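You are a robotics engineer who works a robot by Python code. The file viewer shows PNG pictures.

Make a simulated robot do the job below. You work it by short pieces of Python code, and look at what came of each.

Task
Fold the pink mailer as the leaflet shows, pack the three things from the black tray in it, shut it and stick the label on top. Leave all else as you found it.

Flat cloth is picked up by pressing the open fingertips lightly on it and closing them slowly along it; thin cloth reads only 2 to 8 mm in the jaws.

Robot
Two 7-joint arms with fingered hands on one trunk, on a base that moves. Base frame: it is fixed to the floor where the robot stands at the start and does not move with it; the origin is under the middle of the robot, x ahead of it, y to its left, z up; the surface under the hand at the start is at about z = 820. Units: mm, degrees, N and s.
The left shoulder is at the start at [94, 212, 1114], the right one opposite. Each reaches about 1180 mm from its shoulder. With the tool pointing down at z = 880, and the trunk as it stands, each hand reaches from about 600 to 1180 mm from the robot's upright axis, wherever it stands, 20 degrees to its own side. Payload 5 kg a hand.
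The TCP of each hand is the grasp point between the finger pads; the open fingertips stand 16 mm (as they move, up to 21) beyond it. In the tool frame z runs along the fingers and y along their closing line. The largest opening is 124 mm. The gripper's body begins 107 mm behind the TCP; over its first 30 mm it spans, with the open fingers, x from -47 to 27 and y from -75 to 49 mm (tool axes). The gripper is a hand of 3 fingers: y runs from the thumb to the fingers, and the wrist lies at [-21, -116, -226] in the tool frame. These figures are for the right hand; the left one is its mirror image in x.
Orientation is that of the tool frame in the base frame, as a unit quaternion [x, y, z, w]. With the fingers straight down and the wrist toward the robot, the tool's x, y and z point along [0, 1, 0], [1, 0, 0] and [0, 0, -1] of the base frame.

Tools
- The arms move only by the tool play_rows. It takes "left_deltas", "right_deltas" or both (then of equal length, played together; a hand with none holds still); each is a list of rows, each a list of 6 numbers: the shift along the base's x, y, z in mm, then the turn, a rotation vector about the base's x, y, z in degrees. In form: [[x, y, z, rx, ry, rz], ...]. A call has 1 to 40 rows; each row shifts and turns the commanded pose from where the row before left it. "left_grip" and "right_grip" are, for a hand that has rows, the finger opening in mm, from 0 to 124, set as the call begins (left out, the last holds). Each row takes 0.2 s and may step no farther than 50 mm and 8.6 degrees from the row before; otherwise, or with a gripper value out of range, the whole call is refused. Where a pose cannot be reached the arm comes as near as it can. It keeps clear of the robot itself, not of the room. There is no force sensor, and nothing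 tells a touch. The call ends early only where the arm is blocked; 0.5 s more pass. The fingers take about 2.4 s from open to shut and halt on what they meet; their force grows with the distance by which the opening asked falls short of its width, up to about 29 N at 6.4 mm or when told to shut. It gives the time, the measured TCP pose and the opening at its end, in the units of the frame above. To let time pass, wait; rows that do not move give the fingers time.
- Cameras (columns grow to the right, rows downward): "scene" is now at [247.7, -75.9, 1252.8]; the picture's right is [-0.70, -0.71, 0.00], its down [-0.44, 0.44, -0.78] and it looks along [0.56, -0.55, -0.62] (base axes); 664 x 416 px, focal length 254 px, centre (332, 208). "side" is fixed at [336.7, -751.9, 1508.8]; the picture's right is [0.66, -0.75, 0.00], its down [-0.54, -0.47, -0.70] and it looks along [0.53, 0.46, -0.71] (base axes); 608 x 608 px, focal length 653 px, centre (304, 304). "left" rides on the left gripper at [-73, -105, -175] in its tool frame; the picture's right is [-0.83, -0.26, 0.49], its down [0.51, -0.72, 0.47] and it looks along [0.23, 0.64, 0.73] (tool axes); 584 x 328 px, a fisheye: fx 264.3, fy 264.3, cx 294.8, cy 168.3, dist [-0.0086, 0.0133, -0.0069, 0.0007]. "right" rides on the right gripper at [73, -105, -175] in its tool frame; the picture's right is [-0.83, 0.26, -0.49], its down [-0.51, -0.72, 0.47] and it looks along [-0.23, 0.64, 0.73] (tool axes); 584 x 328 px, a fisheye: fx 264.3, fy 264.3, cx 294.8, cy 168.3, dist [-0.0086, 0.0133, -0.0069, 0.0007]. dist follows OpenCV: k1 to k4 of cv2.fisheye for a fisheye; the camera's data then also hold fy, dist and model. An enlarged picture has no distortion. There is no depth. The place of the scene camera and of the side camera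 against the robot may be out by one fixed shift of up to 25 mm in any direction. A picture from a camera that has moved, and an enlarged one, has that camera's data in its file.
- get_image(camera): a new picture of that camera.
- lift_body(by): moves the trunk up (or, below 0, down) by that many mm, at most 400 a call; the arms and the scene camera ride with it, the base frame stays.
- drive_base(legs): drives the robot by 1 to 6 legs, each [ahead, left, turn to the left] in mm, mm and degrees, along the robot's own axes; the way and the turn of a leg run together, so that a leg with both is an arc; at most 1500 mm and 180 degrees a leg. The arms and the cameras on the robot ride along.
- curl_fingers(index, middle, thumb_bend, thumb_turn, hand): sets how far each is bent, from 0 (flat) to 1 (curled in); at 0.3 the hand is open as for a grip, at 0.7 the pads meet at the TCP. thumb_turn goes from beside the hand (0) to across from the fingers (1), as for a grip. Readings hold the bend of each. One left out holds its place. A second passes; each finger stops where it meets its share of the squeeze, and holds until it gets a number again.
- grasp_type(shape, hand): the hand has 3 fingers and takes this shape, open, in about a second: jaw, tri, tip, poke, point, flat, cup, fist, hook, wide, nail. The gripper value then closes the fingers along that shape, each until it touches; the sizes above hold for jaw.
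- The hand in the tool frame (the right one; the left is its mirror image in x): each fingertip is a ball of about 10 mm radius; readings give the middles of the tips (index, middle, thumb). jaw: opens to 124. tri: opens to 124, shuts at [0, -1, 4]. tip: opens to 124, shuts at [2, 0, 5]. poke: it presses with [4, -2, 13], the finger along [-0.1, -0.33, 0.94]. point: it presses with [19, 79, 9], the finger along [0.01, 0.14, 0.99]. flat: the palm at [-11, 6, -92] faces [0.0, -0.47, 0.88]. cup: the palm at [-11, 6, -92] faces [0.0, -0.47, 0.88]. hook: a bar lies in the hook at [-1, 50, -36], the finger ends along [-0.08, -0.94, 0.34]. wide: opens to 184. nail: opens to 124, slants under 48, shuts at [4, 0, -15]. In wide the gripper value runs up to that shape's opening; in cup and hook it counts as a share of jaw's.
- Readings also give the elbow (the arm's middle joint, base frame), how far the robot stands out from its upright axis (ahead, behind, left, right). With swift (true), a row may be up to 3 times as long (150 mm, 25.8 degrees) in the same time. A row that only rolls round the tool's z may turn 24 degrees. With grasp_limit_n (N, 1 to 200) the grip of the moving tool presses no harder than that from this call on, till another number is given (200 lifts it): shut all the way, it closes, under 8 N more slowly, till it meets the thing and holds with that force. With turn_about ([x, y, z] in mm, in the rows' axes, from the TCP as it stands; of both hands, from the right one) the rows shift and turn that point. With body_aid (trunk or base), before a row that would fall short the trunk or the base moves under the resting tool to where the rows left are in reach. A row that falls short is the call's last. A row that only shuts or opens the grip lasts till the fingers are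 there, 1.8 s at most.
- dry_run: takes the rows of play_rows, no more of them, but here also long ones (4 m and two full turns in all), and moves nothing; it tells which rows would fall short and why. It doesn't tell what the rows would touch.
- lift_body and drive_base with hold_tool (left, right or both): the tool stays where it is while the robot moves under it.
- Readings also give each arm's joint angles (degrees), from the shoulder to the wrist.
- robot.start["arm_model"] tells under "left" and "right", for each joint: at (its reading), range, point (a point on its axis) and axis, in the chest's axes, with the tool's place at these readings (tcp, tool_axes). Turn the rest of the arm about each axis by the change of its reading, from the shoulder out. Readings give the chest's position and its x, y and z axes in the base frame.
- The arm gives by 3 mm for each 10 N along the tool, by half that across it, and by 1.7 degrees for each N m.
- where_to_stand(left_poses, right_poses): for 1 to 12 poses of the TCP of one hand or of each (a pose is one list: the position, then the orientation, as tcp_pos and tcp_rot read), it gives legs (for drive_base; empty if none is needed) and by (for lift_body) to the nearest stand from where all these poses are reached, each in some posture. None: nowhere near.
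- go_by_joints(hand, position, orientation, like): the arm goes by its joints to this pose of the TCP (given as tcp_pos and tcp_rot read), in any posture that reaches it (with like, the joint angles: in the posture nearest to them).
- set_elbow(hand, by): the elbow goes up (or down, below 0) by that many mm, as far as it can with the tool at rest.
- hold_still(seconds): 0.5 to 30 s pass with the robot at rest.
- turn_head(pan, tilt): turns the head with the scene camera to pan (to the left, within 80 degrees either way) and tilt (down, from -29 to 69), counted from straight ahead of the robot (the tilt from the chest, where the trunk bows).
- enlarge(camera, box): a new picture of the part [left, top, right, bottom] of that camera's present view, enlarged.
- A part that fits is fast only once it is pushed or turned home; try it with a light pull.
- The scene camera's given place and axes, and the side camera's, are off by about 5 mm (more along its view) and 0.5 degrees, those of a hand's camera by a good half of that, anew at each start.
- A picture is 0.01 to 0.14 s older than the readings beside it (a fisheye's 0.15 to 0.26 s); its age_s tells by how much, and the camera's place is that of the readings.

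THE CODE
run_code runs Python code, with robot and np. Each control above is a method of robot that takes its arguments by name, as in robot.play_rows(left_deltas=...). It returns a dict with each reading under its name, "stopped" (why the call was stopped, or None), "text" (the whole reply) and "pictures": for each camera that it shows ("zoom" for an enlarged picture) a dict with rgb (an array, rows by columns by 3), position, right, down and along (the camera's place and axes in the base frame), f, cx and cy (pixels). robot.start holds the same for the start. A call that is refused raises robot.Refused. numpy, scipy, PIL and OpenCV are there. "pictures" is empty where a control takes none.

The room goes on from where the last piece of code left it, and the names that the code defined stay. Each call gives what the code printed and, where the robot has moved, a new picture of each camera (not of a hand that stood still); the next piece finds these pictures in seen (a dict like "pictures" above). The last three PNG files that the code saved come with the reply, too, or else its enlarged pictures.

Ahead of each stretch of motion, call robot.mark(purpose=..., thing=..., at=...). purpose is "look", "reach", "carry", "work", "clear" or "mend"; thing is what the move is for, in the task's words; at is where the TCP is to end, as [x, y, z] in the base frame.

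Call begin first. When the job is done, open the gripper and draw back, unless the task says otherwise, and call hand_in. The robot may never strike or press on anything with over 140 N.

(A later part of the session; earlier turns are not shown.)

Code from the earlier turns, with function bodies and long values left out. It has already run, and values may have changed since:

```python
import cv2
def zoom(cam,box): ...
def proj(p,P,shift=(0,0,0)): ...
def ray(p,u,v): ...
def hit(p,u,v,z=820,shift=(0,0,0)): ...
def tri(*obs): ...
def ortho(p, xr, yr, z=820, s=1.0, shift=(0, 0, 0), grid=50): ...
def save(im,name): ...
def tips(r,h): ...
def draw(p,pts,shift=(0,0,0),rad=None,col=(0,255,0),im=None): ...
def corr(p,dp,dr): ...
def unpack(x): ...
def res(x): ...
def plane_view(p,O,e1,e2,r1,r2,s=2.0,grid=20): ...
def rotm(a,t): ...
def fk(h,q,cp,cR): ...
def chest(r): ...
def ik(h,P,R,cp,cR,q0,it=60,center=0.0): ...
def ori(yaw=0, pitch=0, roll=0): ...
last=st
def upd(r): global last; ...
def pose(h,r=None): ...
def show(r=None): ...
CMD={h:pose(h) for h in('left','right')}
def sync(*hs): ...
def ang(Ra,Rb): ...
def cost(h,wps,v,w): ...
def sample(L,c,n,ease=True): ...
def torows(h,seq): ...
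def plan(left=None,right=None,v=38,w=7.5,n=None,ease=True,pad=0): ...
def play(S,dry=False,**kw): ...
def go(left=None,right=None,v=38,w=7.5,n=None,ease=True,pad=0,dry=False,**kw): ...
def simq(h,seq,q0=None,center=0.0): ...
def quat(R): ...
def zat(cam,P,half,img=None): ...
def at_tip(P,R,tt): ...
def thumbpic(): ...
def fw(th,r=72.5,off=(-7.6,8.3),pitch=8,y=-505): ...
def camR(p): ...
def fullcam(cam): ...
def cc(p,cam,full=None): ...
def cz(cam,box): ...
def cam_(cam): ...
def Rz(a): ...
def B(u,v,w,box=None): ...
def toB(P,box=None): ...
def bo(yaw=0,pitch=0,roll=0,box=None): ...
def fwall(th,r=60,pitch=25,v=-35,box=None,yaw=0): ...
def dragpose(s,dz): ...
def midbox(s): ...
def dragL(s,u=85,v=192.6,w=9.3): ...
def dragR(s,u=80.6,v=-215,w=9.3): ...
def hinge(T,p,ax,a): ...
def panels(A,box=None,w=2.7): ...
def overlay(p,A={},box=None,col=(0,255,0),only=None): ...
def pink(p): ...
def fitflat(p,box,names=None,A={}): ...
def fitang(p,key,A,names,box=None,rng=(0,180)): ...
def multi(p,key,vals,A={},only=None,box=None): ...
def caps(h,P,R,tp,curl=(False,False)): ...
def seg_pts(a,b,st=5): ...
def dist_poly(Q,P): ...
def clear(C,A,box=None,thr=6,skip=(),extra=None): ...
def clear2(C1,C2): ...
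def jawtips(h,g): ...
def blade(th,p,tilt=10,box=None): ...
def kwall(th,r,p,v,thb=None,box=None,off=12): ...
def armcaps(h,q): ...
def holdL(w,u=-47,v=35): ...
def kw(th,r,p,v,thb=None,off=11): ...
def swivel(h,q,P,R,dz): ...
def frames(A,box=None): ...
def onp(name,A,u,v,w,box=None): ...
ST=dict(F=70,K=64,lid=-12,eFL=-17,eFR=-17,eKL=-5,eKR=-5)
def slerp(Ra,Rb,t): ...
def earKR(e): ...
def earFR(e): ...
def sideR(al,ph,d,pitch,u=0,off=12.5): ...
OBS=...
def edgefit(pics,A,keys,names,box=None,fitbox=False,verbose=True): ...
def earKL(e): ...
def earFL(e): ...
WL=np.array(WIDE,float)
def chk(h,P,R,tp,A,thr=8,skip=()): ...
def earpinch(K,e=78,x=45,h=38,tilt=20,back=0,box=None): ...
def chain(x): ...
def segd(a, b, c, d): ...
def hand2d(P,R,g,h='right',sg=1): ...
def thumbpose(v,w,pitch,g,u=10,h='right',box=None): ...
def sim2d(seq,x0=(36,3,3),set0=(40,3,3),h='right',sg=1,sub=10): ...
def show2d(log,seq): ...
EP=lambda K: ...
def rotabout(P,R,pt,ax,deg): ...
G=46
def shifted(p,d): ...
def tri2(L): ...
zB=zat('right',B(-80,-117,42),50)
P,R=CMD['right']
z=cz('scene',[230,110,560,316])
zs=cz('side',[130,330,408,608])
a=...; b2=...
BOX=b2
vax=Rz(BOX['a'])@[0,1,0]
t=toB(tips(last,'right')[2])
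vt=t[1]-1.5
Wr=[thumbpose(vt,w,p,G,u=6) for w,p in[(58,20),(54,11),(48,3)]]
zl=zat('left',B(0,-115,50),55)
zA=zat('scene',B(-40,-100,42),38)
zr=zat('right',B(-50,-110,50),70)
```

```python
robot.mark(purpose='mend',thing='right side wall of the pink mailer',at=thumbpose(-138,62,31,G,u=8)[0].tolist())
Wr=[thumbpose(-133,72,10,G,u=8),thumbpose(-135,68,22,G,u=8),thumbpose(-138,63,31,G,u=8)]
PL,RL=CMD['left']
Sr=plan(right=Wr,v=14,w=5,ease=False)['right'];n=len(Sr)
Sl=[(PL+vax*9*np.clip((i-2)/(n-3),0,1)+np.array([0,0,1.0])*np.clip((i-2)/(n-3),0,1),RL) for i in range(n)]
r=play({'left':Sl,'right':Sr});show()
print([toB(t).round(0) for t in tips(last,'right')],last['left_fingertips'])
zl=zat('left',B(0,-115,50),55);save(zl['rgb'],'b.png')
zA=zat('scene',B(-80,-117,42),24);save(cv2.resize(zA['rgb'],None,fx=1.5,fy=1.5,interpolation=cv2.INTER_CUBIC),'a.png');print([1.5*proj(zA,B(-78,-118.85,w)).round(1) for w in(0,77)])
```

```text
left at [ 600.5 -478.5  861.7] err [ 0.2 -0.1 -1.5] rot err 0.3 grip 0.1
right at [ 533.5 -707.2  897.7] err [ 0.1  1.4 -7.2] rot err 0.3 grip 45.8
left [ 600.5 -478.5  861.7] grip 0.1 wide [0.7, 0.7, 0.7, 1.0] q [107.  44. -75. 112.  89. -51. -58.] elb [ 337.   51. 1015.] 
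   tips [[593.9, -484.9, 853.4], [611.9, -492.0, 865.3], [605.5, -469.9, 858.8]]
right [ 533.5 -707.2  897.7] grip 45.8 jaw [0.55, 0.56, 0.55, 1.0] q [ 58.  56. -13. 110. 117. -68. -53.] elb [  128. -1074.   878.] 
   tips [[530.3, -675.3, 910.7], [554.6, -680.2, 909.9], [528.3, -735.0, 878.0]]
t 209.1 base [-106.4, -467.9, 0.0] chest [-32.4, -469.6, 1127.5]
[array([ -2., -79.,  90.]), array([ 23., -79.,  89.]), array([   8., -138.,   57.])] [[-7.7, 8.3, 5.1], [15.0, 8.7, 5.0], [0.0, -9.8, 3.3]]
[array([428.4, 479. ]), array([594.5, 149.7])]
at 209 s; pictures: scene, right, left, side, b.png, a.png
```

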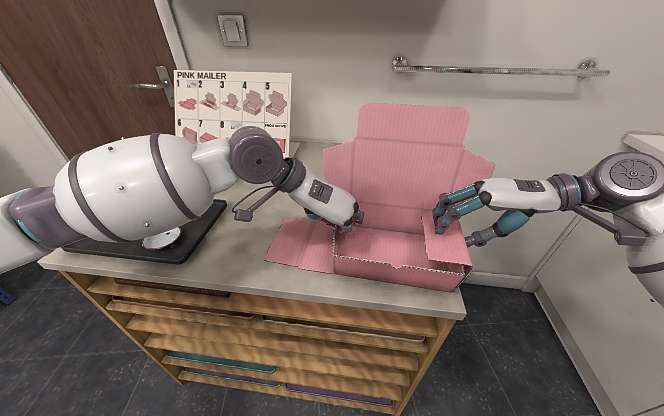

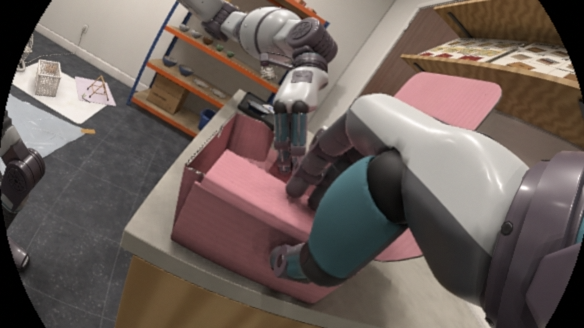

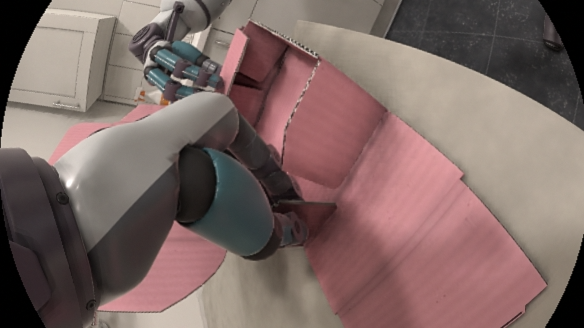

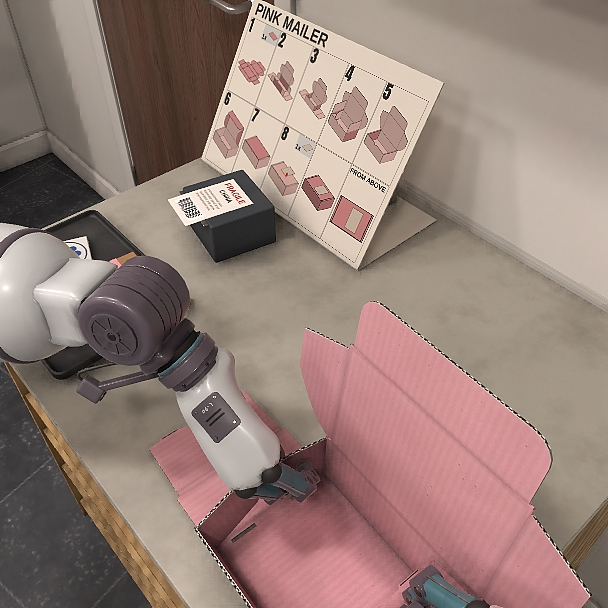

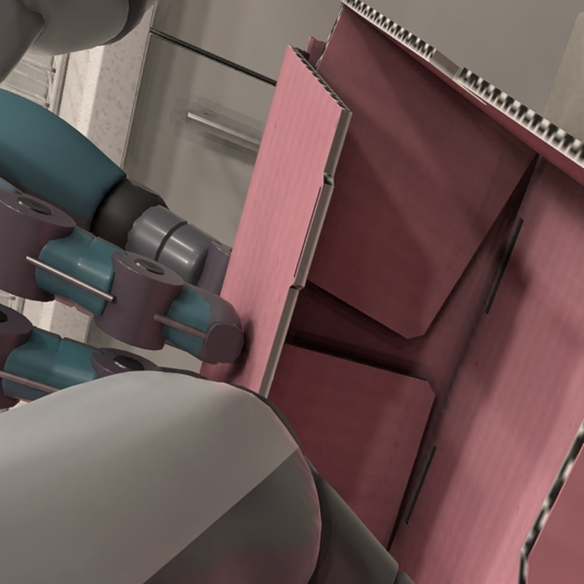

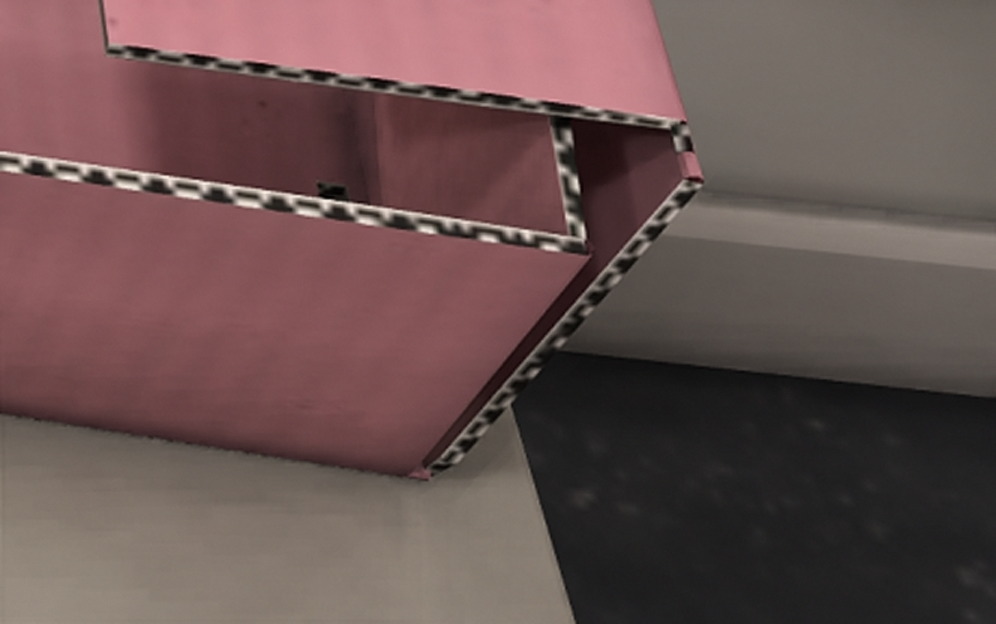

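```python
CMD['right']=(CMD['right'][0]-[-1.7,0.1,7.9],CMD['right'][1]);CMD['left']=(CMD['left'][0]+[0.8,0.2,0],CMD['left'][1])
def looks():
    global zl,zA
    zl=zat('left',B(0,-115,50),55);zA=zat('scene',B(-70,-110,42),30)
    save(np.hstack([zl['rgb'],cv2.resize(zA['rgb'],(932,584),interpolation=cv2.INTER_CUBIC)]),'a.png')
    print([toB(t).round(0) for t in tips(last,'right')])
P,R=CMD['right']
robot.mark(purpose='work',thing='right inner side panel of the pink mailer',at=(P+4*vax-[0,0,11]).tolist())
r=go(right=[(P+3*vax-[0,0,3],R),(P+4*vax-[0,0,11],R)],n=3);looks()
```

```text
right at [ 534.3 -703.5  889.3] err [-1.6  1.2  3.3] rot err 0.7 grip 48.6
[array([ -2., -74.,  81.]), array([ 24., -72.,  82.]), array([   8., -134.,   48.])]
at 210 s; pictures: scene, right, side, a.png
```

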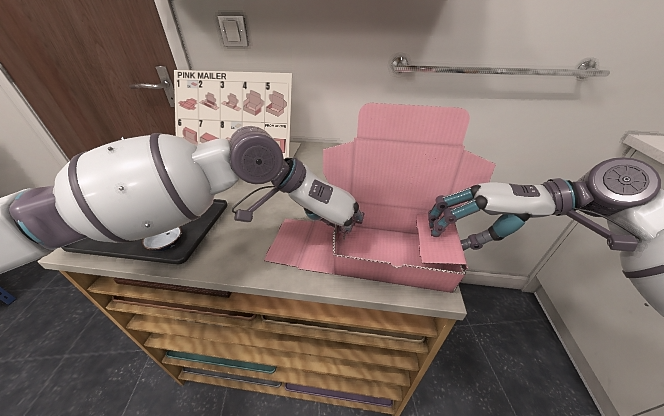

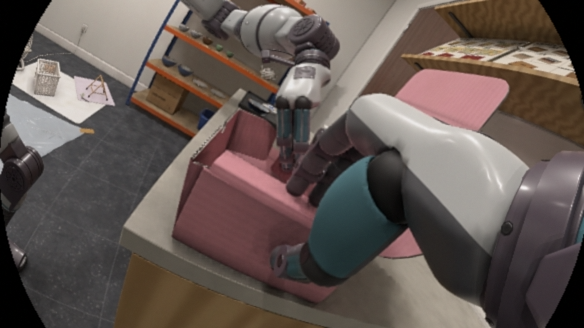

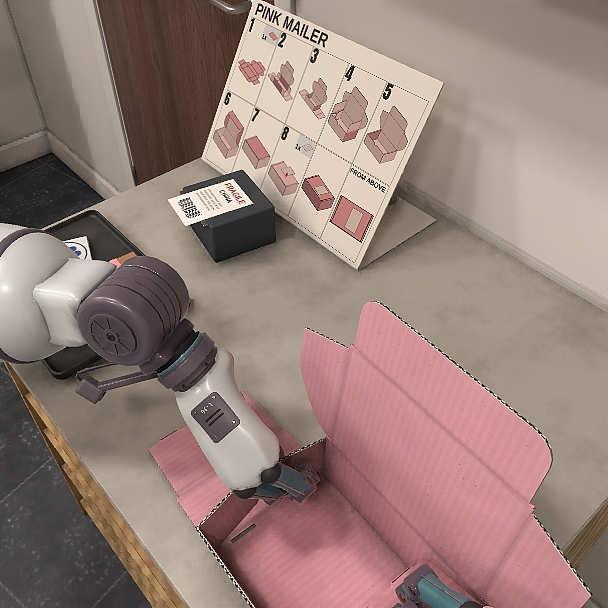

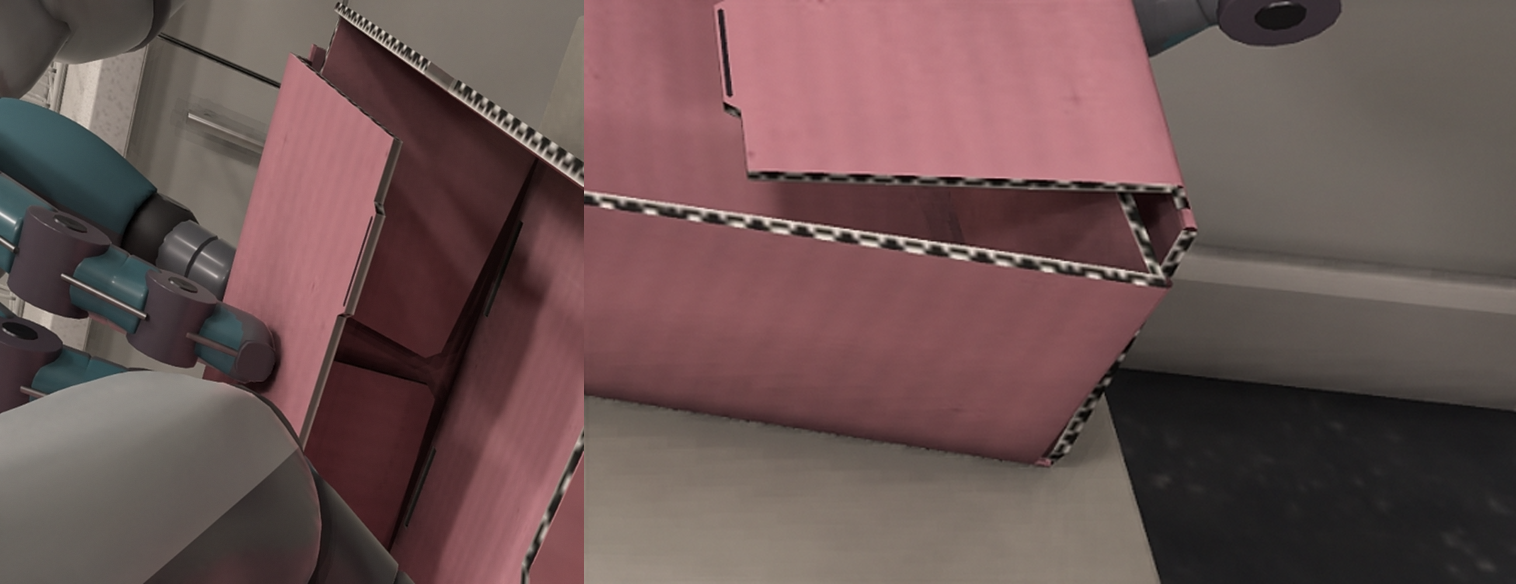

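```python
P,R=CMD['right']
r=go(right=[(P-2*vax-[0,0,4],R),(P-4*vax-[0,0,13],R)],n=3);looks()
```

```text
right at [ 534.1 -704.3  884.6] err [-1.   4.4 11.6] rot err 1.8 grip 51.0
[array([ -1., -74.,  78.]), array([ 23., -70.,  80.]), array([   8., -134.,   43.])]
at 211 s; pictures: scene, right, side, a.png
```

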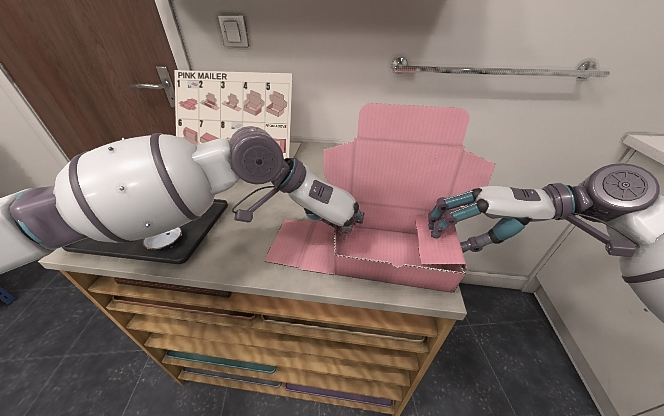

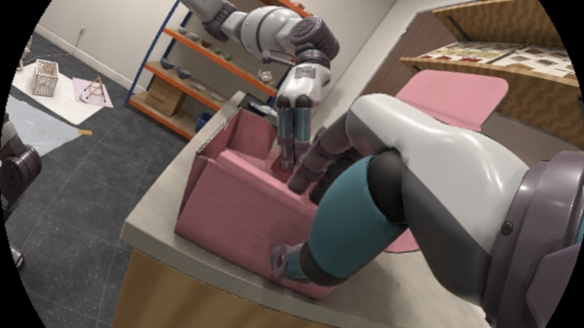

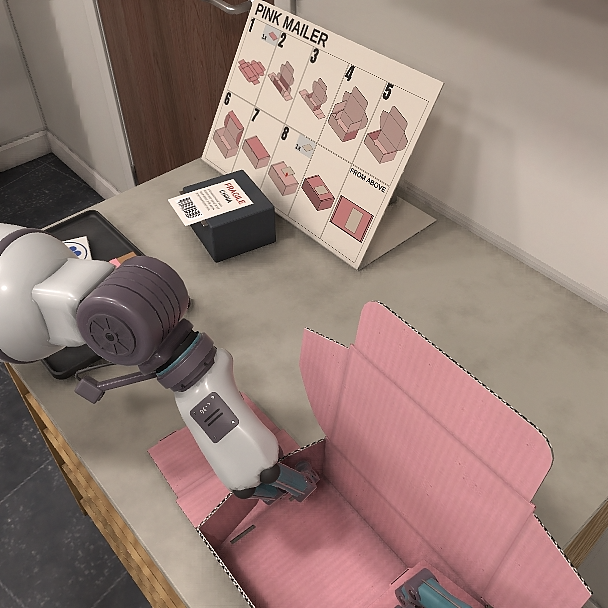

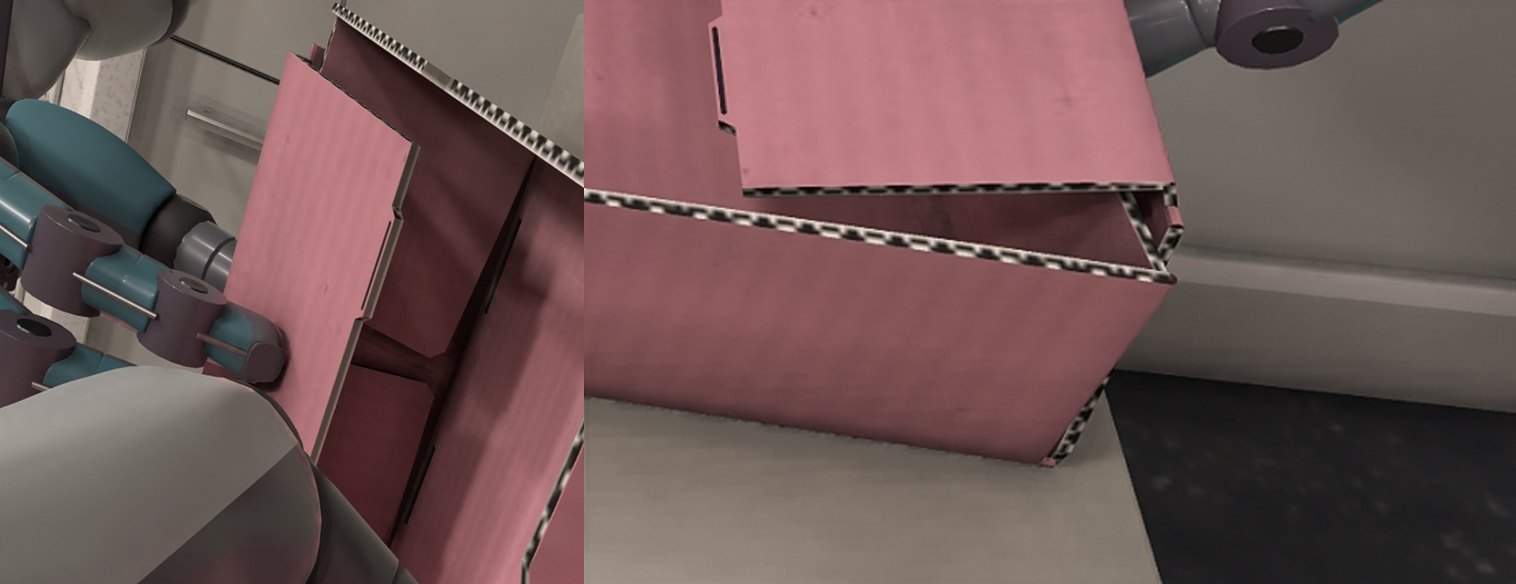

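```python
z=cz('scene',[230,110,560,316]);zs=cz('side',[130,330,408,608])
ST.update(K=90,F=80,oR=90,sR=20,iR=88,eFR=93,eKR=91,eKL=82,eFL=84)
a,b2=edgefit([z,zs],ST,['K','lid'],['oL','iL','lid','dL','dR','tuck'],box=BOX,fitbox=True)
BOX=b2;ST.update(a);vax=Rz(BOX['a'])@[0,1,0];uax=Rz(BOX['a'])@[1,0,0]
save(overlay(z,ST),'a.png')
PL,RL=pose('left');print(toB(PL))
RV=bo(-3,0,-64)
Wup=[(PL-RL[:,2]*55+[0,0,8],RL),(B(0,175,125),slerp(RL,RV,0.3)),(B(0,200,95),slerp(RL,RV,0.7)),(B(0,175,48),RV)]
S2=plan(left=Wup,v=32,w=7);sc=dict(CMD);CMD['left']=Wup[-1];S3=plan(left=[(B(0,135,36),RV),(B(0,97,34),RV)],v=20);CMD.update(sc)
seq=S2['left']+S3['left'];o=simq('left',seq)
def wtips(g): return WL+(np.array(jawtips('left',124))-WL)*min(1,(184-g)/60) if g>124 else np.array(jawtips('left',g))
for i,((p,R),(q,e,m,el)) in enumerate(zip(seq,o)):
    g=min(184,30+10.3*max(0,i-2)) if i<len(S2['left']) else 184
    print(i,int(g),toB(p).round(0),np.round(q),np.round(e,1),np.round(el),clear(caps('left',p,R,wtips(g))+armcaps('left',q),{**ST,'K':81},thr=8,extra=OBS))
```

```text
{'K': np.float64(89.9), 'lid': np.float64(-7.2)} {'c': array([ 545.6, -596.5,  821. ]), 'a': np.float64(-10.650267442931773)}
[ 31.5 127.   40.7]
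0 30 [ 26. 128.  54.] [108.  45. -74. 113.  90. -51. -57.] 0.0 [ 334.   56. 1021.] {}
1 30 [ 14. 130.  76.] [109.  46. -73. 115.  91. -53. -56.] 0.0 [ 331.   62. 1031.] {}
2 30 [  3. 134.  97.] [111.  47. -72. 117.  92. -54. -54.] 0.0 [ 326.   69. 1041.] {}
3 40 [  3. 141. 102.] [110.  48. -71. 116.  95. -53. -51.] 0.0 [ 321.   75. 1040.] {}
4 50 [  2. 149. 107.] [110.  49. -70. 115.  98. -53. -47.] 0.0 [ 316.   80. 1039.] {}
5 60 [  1. 156. 112.] [109.  49. -70. 114. 101. -52. -44.] 0.0 [ 310.   85. 1038.] {}
6 71 [  1. 163. 117.] [109.  50. -69. 113. 103. -52. -40.] 0.0 [ 304.   91. 1037.] {}
7 81 [  0. 170. 122.] [108.  51. -68. 112. 106. -51. -37.] 0.0 [ 297.   97. 1037.] {}
8 91 [ -0. 176. 124.] [108.  52. -68. 111. 108. -50. -33.] 0.0 [ 291.  102. 1035.] {}
9 102 [  0. 179. 120.] [107.  53. -68. 111. 109. -48. -29.] 0.0 [ 285.  106. 1031.] {}
10 112 [  0. 183. 116.] [106.  54. -68. 111. 111. -47. -26.] 0.0 [ 279.  110. 1027.] {}
11 122 [  0. 186. 112.] [104.  55. -68. 110. 112. -45. -22.] 0.0 [ 273.  114. 1023.] {}
12 133 [ -0. 189. 108.] [103.  55. -68. 110. 113. -43. -18.] 0.0 [ 266.  118. 1020.] {}
13 143 [ -0. 192. 104.] [103.  56. -68. 110. 114. -41. -14.] 0.0 [ 259.  123. 1017.] {}
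14 153 [  0. 195. 101.] [102.  57. -69. 110. 115. -39.  -9.] 0.0 [ 252.  127. 1015.] {}
15 163 [  0. 199.  97.] [101.  58. -69. 110. 116. -37.  -5.] 0.0 [ 245.  131. 1013.] {}
16 174 [  0. 198.  90.] [100.  59. -70. 110. 117. -34.   0.] 0.0 [ 240.  134. 1011.] {'middletip-dL': 6}
17 184 [  0. 193.  82.] [100.  59. -72. 111. 116. -31.   6.] 0.0 [ 237.  136. 1009.] {'indextip-dL': 3}
18 184 [  0. 189.  74.] [ 99.  59. -73. 111. 115. -28.  12.] 0.0 [ 234.  137. 1007.] {'indextip-dL': 3}
19 184 [  0. 185.  66.] [ 99.  60. -75. 112. 114. -25.  18.] 0.0 [ 231.  139. 1007.] {}
20 184 [  0. 181.  58.] [100.  60. -78. 113. 112. -21.  26.] 0.0 [ 230.  140. 1008.] {}
21 184 [ -0. 177.  52.] [101.  60. -81. 114. 110. -18.  33.] 0.0 [ 230.  141. 1011.] {}
22 184 [ -0. 175.  48.] [101.  60. -83. 114. 109. -16.  37.] 0.0 [ 230.  141. 1013.] {}
23 184 [ -0. 168.  46.] [102.  60. -84. 114. 107. -15.  39.] 0.0 [ 235.  139. 1015.] {}
24 184 [  0. 153.  42.] [104.  59. -87. 115. 102. -14.  44.] 0.0 [ 245.  133. 1019.] {}
25 184 [  0. 137.  37.] [107.  57. -91. 115.  96. -11.  51.] 0.0 [ 258.  126. 1025.] {}
26 184 [ -0. 120.  35.] [109.  56. -94. 115.  86.  -9.  62.] 0.0 [ 271.  118. 1032.] {}
27 184 [ -0. 105.  34.] [108.  54. -93. 116.  76. -10.  71.] 0.0 [ 277.  111. 1025.] {'index2-K': 8, 'index2-eKL': 7, 'index3-eKL': 8, 'indextip-K': 5, 'indextip-eKL': 6, 'thumbtip-F': 8}
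28 184 [-0. 97. 34.] [106.  54. -91. 116.  72. -11.  75.] 0.0 [ 279.  107. 1016.] {'index2-K': 1, 'index2-eKL': 1, 'index2-dL': 7, 'index3-K': 2, 'index3-eKL': 2, 'indextip-K': 3, 'indextip-eKL': 3, 'thumbtip-F': 4, 'thumbtip-eFL': 5}
at 211 s; pictures: a.png
```

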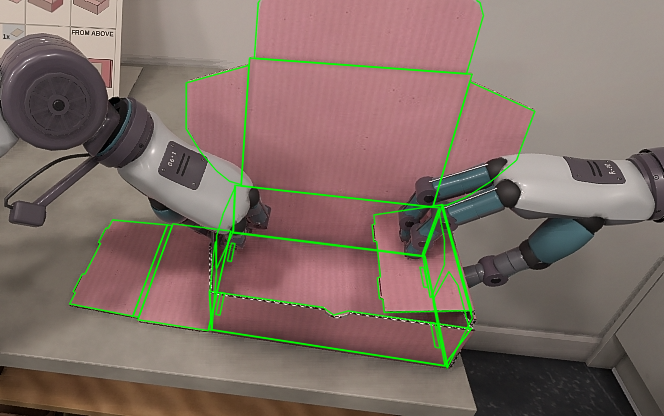

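```python
robot.mark(purpose='mend',thing='front and back walls of the pink mailer',at=B(0,97,34).tolist())
P,R=CMD['right']
r=go(right=[(P+3.5*vax+[0,0,10.5],R)],n=2)
r=go(left=[CMD['left']],n=1,left_grip=30)
looks();show()
z=cz('scene',[230,110,560,316]);zs=cz('side',[130,330,408,608])
a,b2=edgefit([z,zs],{**ST,'K':84},['K','lid'],['oL','iL','lid','dL','dR','tuck'],box=BOX,fitbox=True)
save(overlay(z,a,b2),'b.png')
```

```text
right at [ 534.3 -702.   891.3] err [-1.5  3.2  7.8] rot err 1.2 grip 44.5
left at [ 600.8 -478.7  864.1] err [-0.3 -0.5  0.9] rot err 0.2 grip 30.8
[array([ -1., -75.,  81.]), array([ 23., -76.,  81.]), array([   9., -134.,   48.])]
left [ 600.8 -478.7  864.1] grip 30.8 wide [0.61, 0.6, 0.6, 1.0] q [108.  44. -75. 112.  89. -51. -58.] elb [ 337.   51. 1015.] 
   tips [[587.4, -499.1, 854.9], [606.8, -507.9, 869.0], [611.8, -455.2, 861.4]]
right [ 533.8 -701.9  889. ] grip 45.6 jaw [0.55, 0.56, 0.55, 1.0] q [ 57.  55. -13. 110. 117. -68. -54.] elb [  122. -1070.   874.] 
   tips [[530.7, -669.7, 902.1], [554.0, -675.2, 902.4], [530.0, -729.9, 868.7]]
t 214.3 base [-106.5, -467.9, 0.0] chest [-33.6, -467.7, 1126.9]
{'K': np.float64(78.5), 'lid': np.float64(-5.8)} {'c': array([ 545.1, -600.7,  821. ]), 'a': np.float64(-10.1966424582305)}
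at 214 s; pictures: scene, right, left, side, a.png, b.png
```

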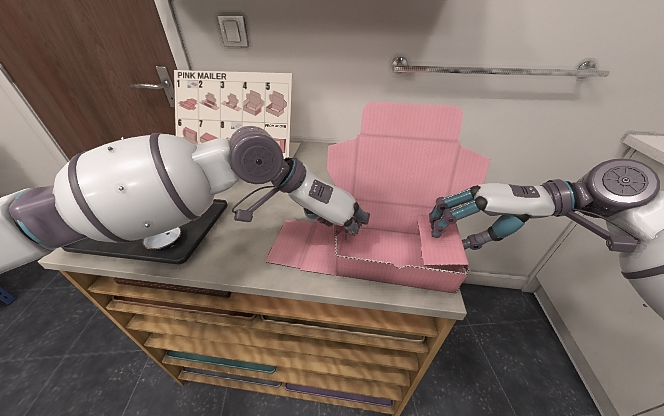

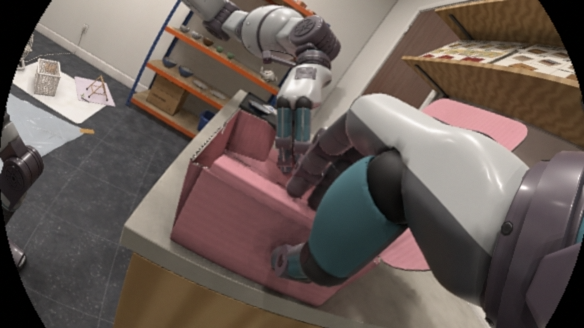

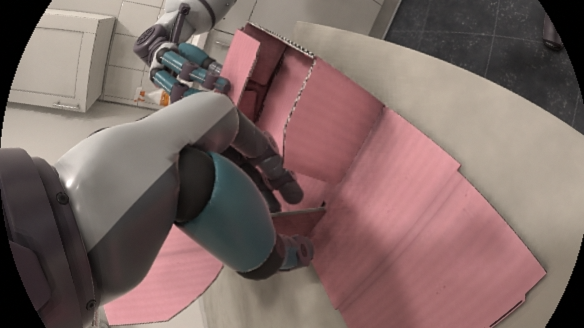

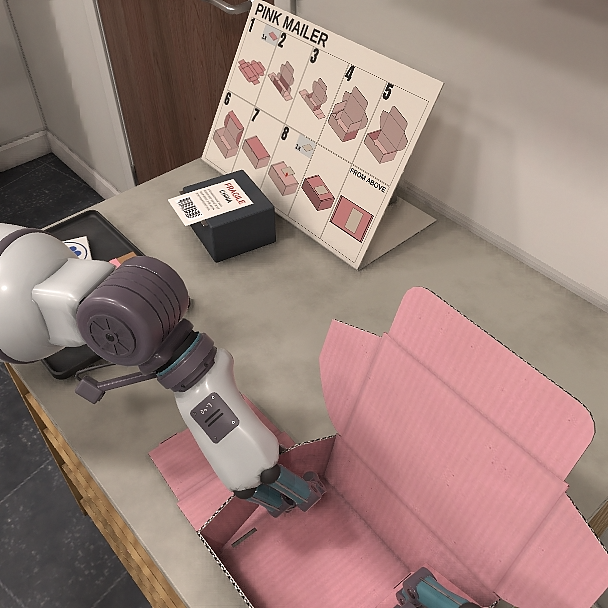

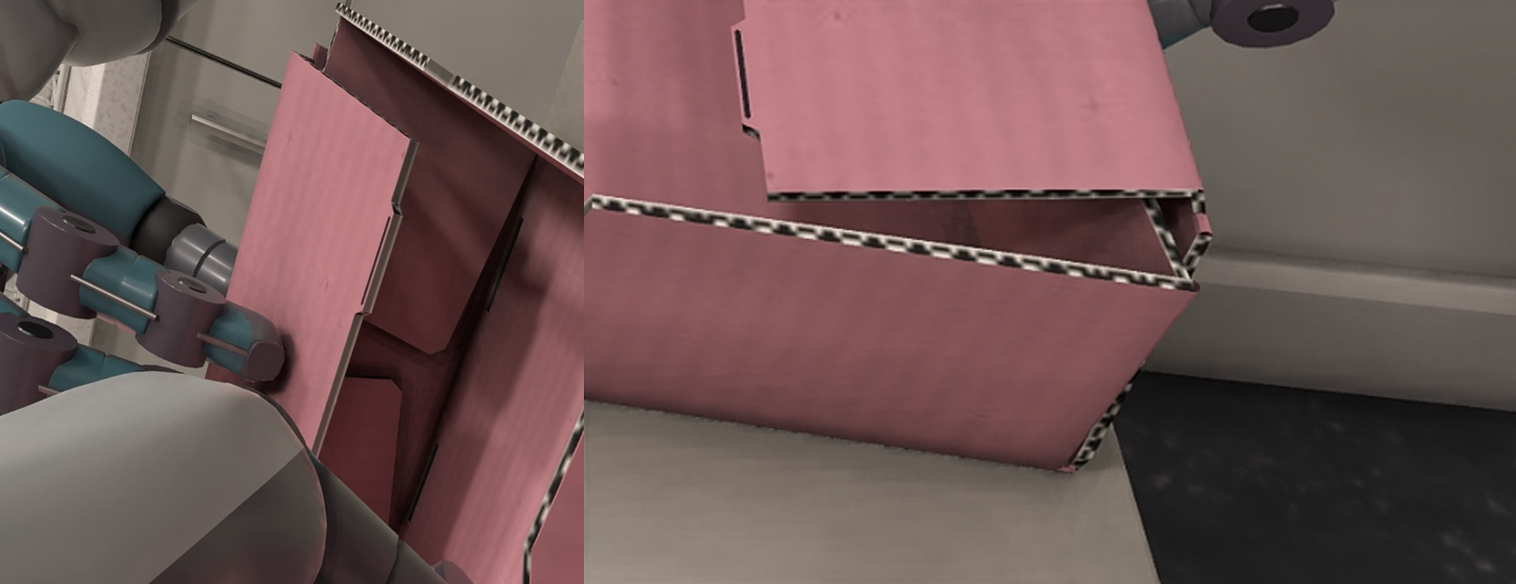

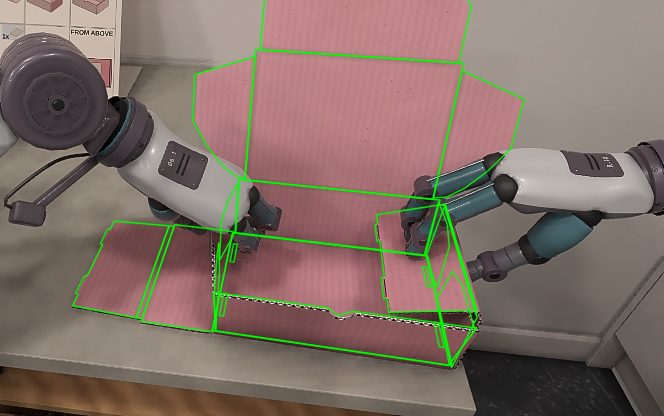

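```python
BOX=b2;ST.update(a);vax=Rz(BOX['a'])@[0,1,0];uax=Rz(BOX['a'])@[1,0,0]
PL,RL=CMD['left'];RV=bo(-3,0,-64)
Wup=[(PL-RL[:,2]*52+[0,0,10],RL),(B(0,182,125),slerp(RL,RV,0.3)),(B(0,215,92),slerp(RL,RV,0.7)),(B(2,190,48),RV),(B(2,150,36),RV)]
S2=plan(left=Wup,v=32,w=7)['left']
for i,(p,R) in enumerate(S2):
    g=min(184,30+10.3*max(0,i-2));c=clear(caps('left',p,R,wtips(g)),ST,thr=6,extra=OBS)
    if c:print(i,c)
r=play({'left':S2[:3]});r=play({'left':S2[3:]},left_grip=184)
show();print([toB(t).round(0) for t in tips(last,'left')])
zs=cz('side',[130,330,408,608]);save(overlay(zs,ST,only=['F','K','eFL','eKL','slotFL','slotKL']),'c.png')
```

```text
0 {'indextip-eKL': 6}
left at [ 575.4 -467.9  918. ] err [-0.3 -1.8 -0.9] rot err 0.5 grip 30.8
left at [ 571.5 -453.8  857.2] err [-2.2 -0.4  0.2] rot err 0.5 grip 184.0
left [ 571.5 -453.8  857.2] grip 184.0 wide [0.15, 0.16, 0.0, 1.0] q [107.  58. -91. 115. 102. -10.  45.] elb [ 255.  131. 1027.] 
   tips [[672.8, -464.0, 874.0], [675.0, -454.0, 851.3], [475.8, -412.2, 865.6]]
right [ 533.1 -703.5  885.7] grip 46.0 jaw [0.55, 0.55, 0.55, 1.0] q [ 57.  56. -13. 110. 117. -68. -54.] elb [  121. -1072.   871.] 
   tips [[530.3, -671.2, 898.5], [555.0, -675.1, 899.2], [527.2, -730.3, 865.5]]
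t 220.8 base [-106.5, -467.9, 0.0] chest [-32.3, -468.4, 1125.8]
[array([101., 157.,  53.]), array([102., 167.,  30.]), array([-102.,  173.,   45.])]
at 221 s; pictures: scene, right, left, side, c.png
```

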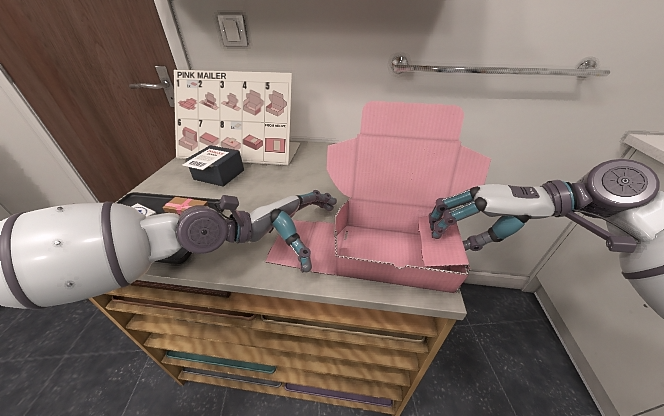

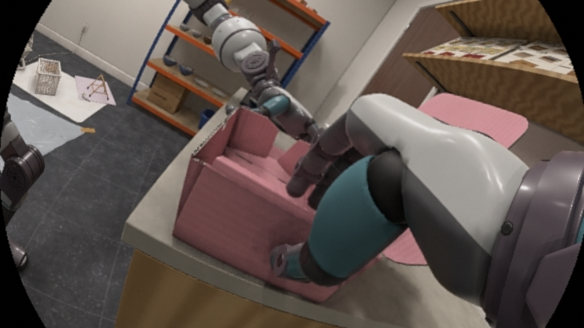

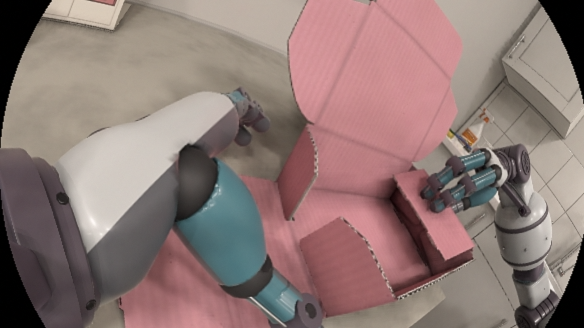

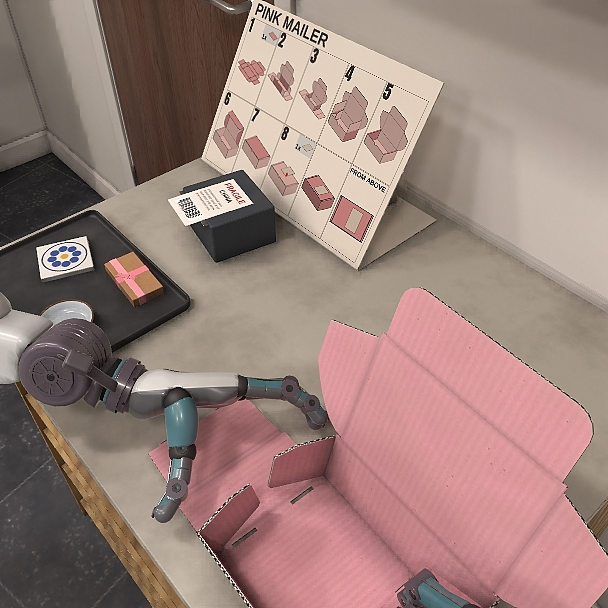

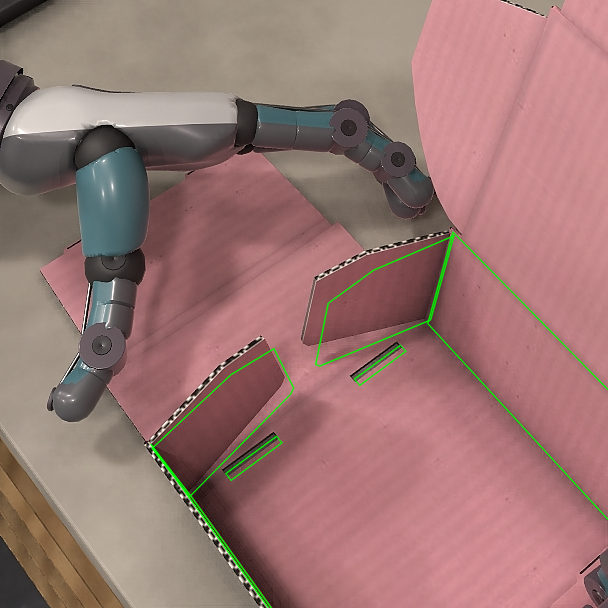

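```python
r=go(left=[(B(3.5,99,34),RV)],v=18)
print([toB(t).round(0) for t in tips(last,'left')])
r=go(left=[(B(0.5,99,35),RV)],n=3,pad=2,left_grip=165,grasp_limit_n=12)
show();print([toB(t).round(0) for t in tips(last,'left')])
z=cz('scene',[230,110,560,316]);zs=cz('side',[130,330,408,608])
a,b2=edgefit([z,zs],{**ST,'K':87,'F':86},['K','lid'],['oL','iL','lid','dL','dR','tuck'],box=BOX,fitbox=True)
save(overlay(z,a,b2),'b.png');save(overlay(zs,a,b2,only=['F','K','eFL','eKL','slotFL','slotKL']),'c.png');looks()
```

```text
left at [ 566.3 -504.4  855.5] err [ 0.2 -0.5  0.5] rot err 0.5 grip 184.0
[array([105., 106.,  51.]), array([106., 117.,  29.]), array([-98., 123.,  42.])]
left at [ 563.9 -502.8  856.6] err [0.7 0.6 0.6] rot err 0.5 grip 170.7
left [ 563.9 -502.8  856.6] grip 170.7 wide [0.2, 0.21, 0.0, 1.0] q [105.  54. -90. 116.  71. -11.  75.] elb [ 278.  107. 1010.] 
   tips [[657.7, -517.1, 868.7], [656.5, -510.0, 847.4], [475.4, -469.4, 861.3]]
right [ 535.1 -705.2  884. ] grip 46.8 jaw [0.56, 0.56, 0.55, 1.0] q [ 57.  56. -13. 110. 116. -68. -54.] elb [  123. -1070.   873.] 
   tips [[532.0, -673.8, 896.5], [556.5, -679.6, 896.8], [529.4, -733.0, 863.0]]
t 223.9 base [-106.5, -467.9, 0.0] chest [-32.4, -470.4, 1126.1]
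[array([ 96., 102.,  48.]), array([ 94., 109.,  26.]), array([-92., 117.,  40.])]
{'K': np.float64(85.3), 'lid': np.float64(-9.0)} {'c': array([ 547. , -608.6,  821. ]), 'a': np.float64(-8.387498103913007)}
[array([  0., -74.,  75.]), array([ 25., -76.,  76.]), array([   8., -133.,   42.])]
at 224 s; pictures: scene, left, side, b.png, c.png, a.png
```

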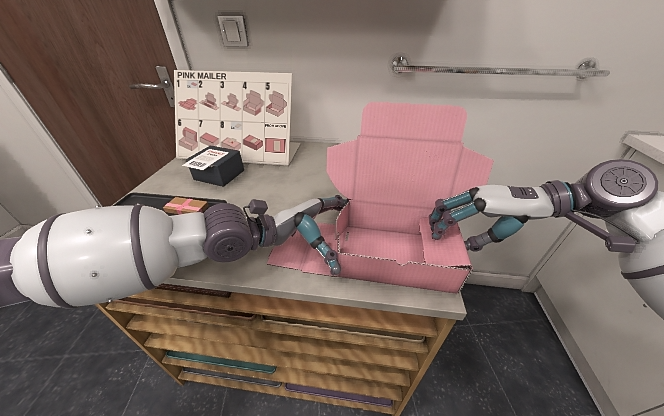

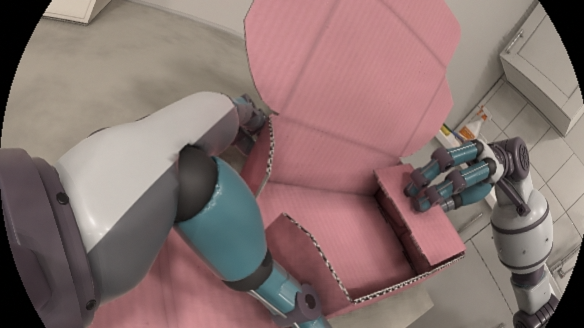

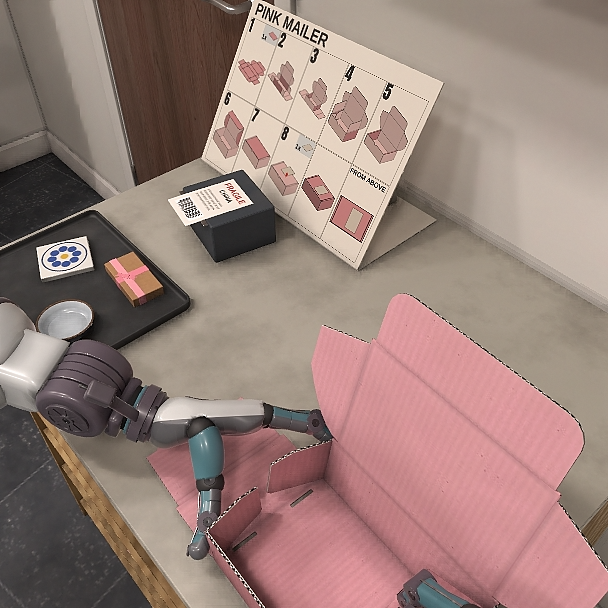

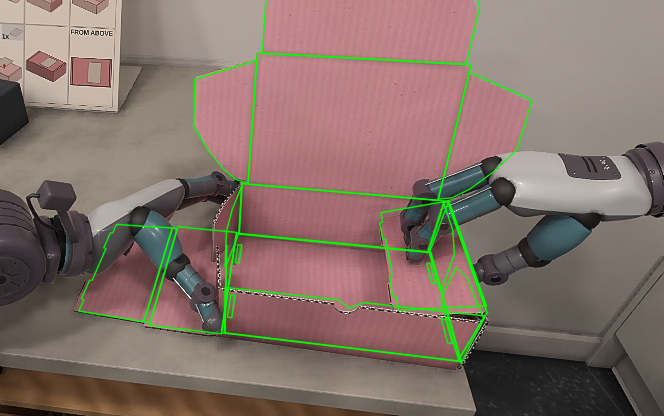

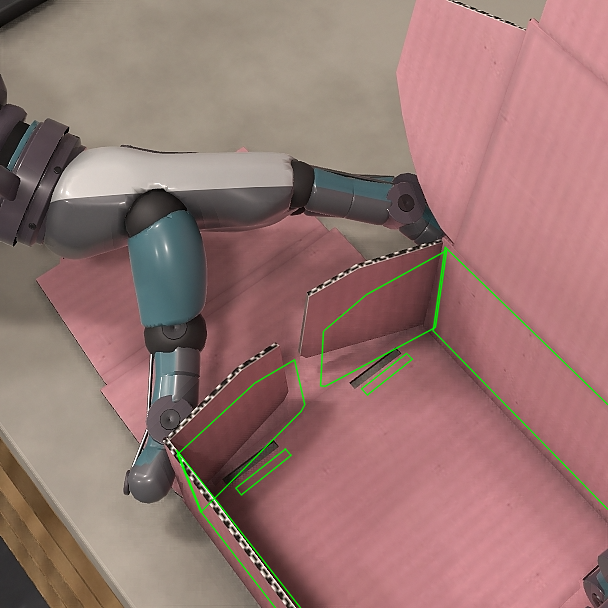

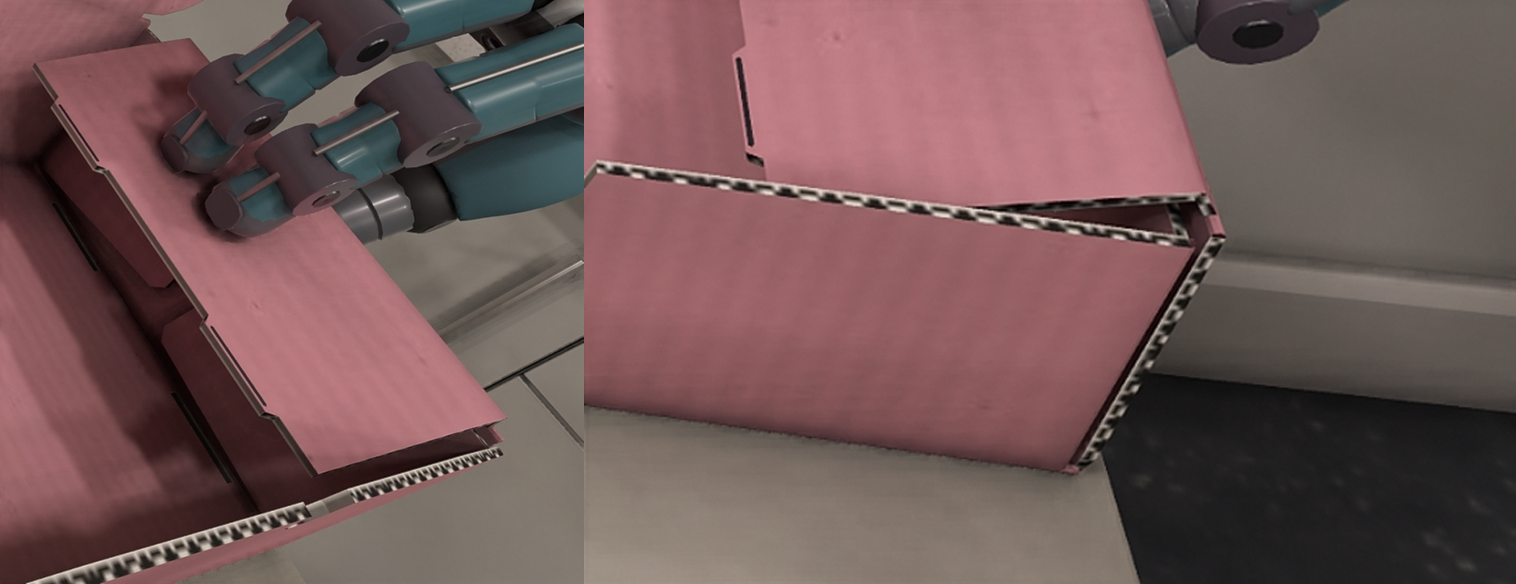

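```python
A={**ST,'F':88,'K':84,'lid':-7,'eFL':77,'eKL':72,'oR':87,'sR':35,'iR':85}
bx=dict(c=np.array([545.5,-600.,821]),a=-10.2)
save(overlay(zs,A,bx),'c.png');save(overlay(z,A,bx),'b.png')
zl=zat('left',B(50,-112,50),40);save(zl['rgb'],'a.png')
```

```text
at 224 s; pictures: c.png, b.png, a.png
```

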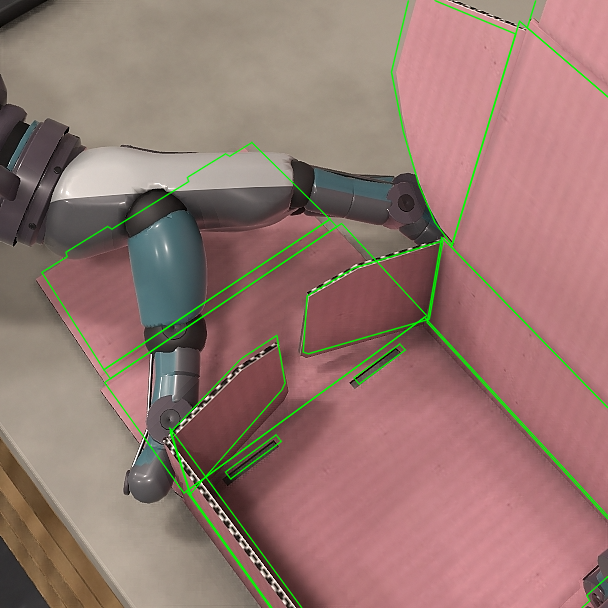

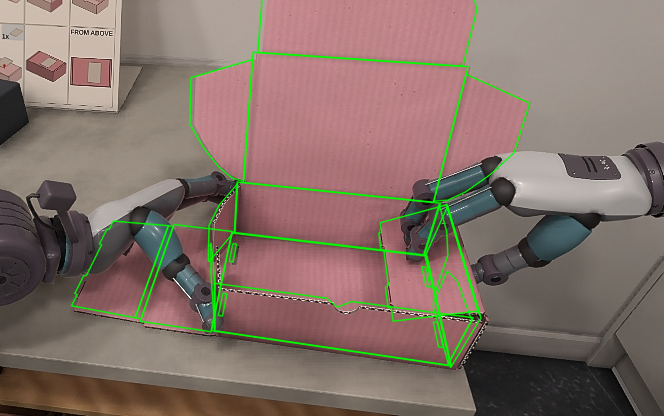

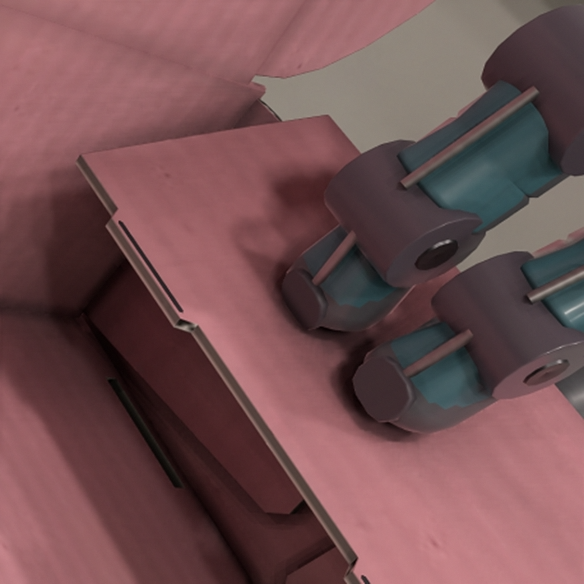

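```python
BOX=dict(c=np.array([544.5,-601.,821]),a=-9.8);vax=Rz(BOX['a'])@[0,1,0];uax=Rz(BOX['a'])@[1,0,0]
P,R=CMD['right'];PL,RL=CMD['left']
robot.mark(purpose='work',thing='right inner side panel of the pink mailer',at=(P-[0,0,10]).tolist())
r=go(left=[(PL+1.0*vax,RL)],n=3,left_grip=160,grasp_limit_n=20)
print([toB(t).round(0) for t in tips(last,'left')])
r=go(right=[(P-3*vax-[0,0,10],R)],n=3,grasp_limit_n=200);show();looks()
zs=cz('side',[130,330,408,608]);save(overlay(zs,{**A,'K':88},BOX),'c.png')
```

```text
left at [ 564.3 -502.4  856.2] err [ 1.  -0.   0.2] rot err 0.5 grip 170.2
[array([ 97., 102.,  48.]), array([ 95., 109.,  26.]), array([-89., 118.,  40.])]
right at [ 533.6 -707.   874.6] err [-1.7  1.2  1.1] rot err 0.3 grip 46.4
left [ 564.4 -502.4  856.2] grip 170.4 wide [0.2, 0.21, 0.0, 1.0] q [106.  54. -90. 116.  72. -11.  75.] elb [ 279.  103. 1012.] 
   tips [[656.7, -517.5, 869.6], [657.0, -509.5, 846.9], [476.8, -469.9, 861.0]]
right [ 533.6 -707.   874.6] grip 46.4 jaw [0.55, 0.56, 0.55, 1.0] q [ 56.  55. -13. 109. 116. -68. -55.] elb [  120. -1069.   871.] 
   tips [[530.2, -675.0, 887.2], [554.3, -681.1, 888.2], [529.0, -732.7, 855.1]]
t 225.8 base [-106.4, -467.9, 0.0] chest [-32.3, -470.4, 1126.1]
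[array([ -1., -75.,  66.]), array([ 23., -77.,  67.]), array([   7., -132.,   34.])]
at 226 s; pictures: scene, right, side, a.png, c.png
```

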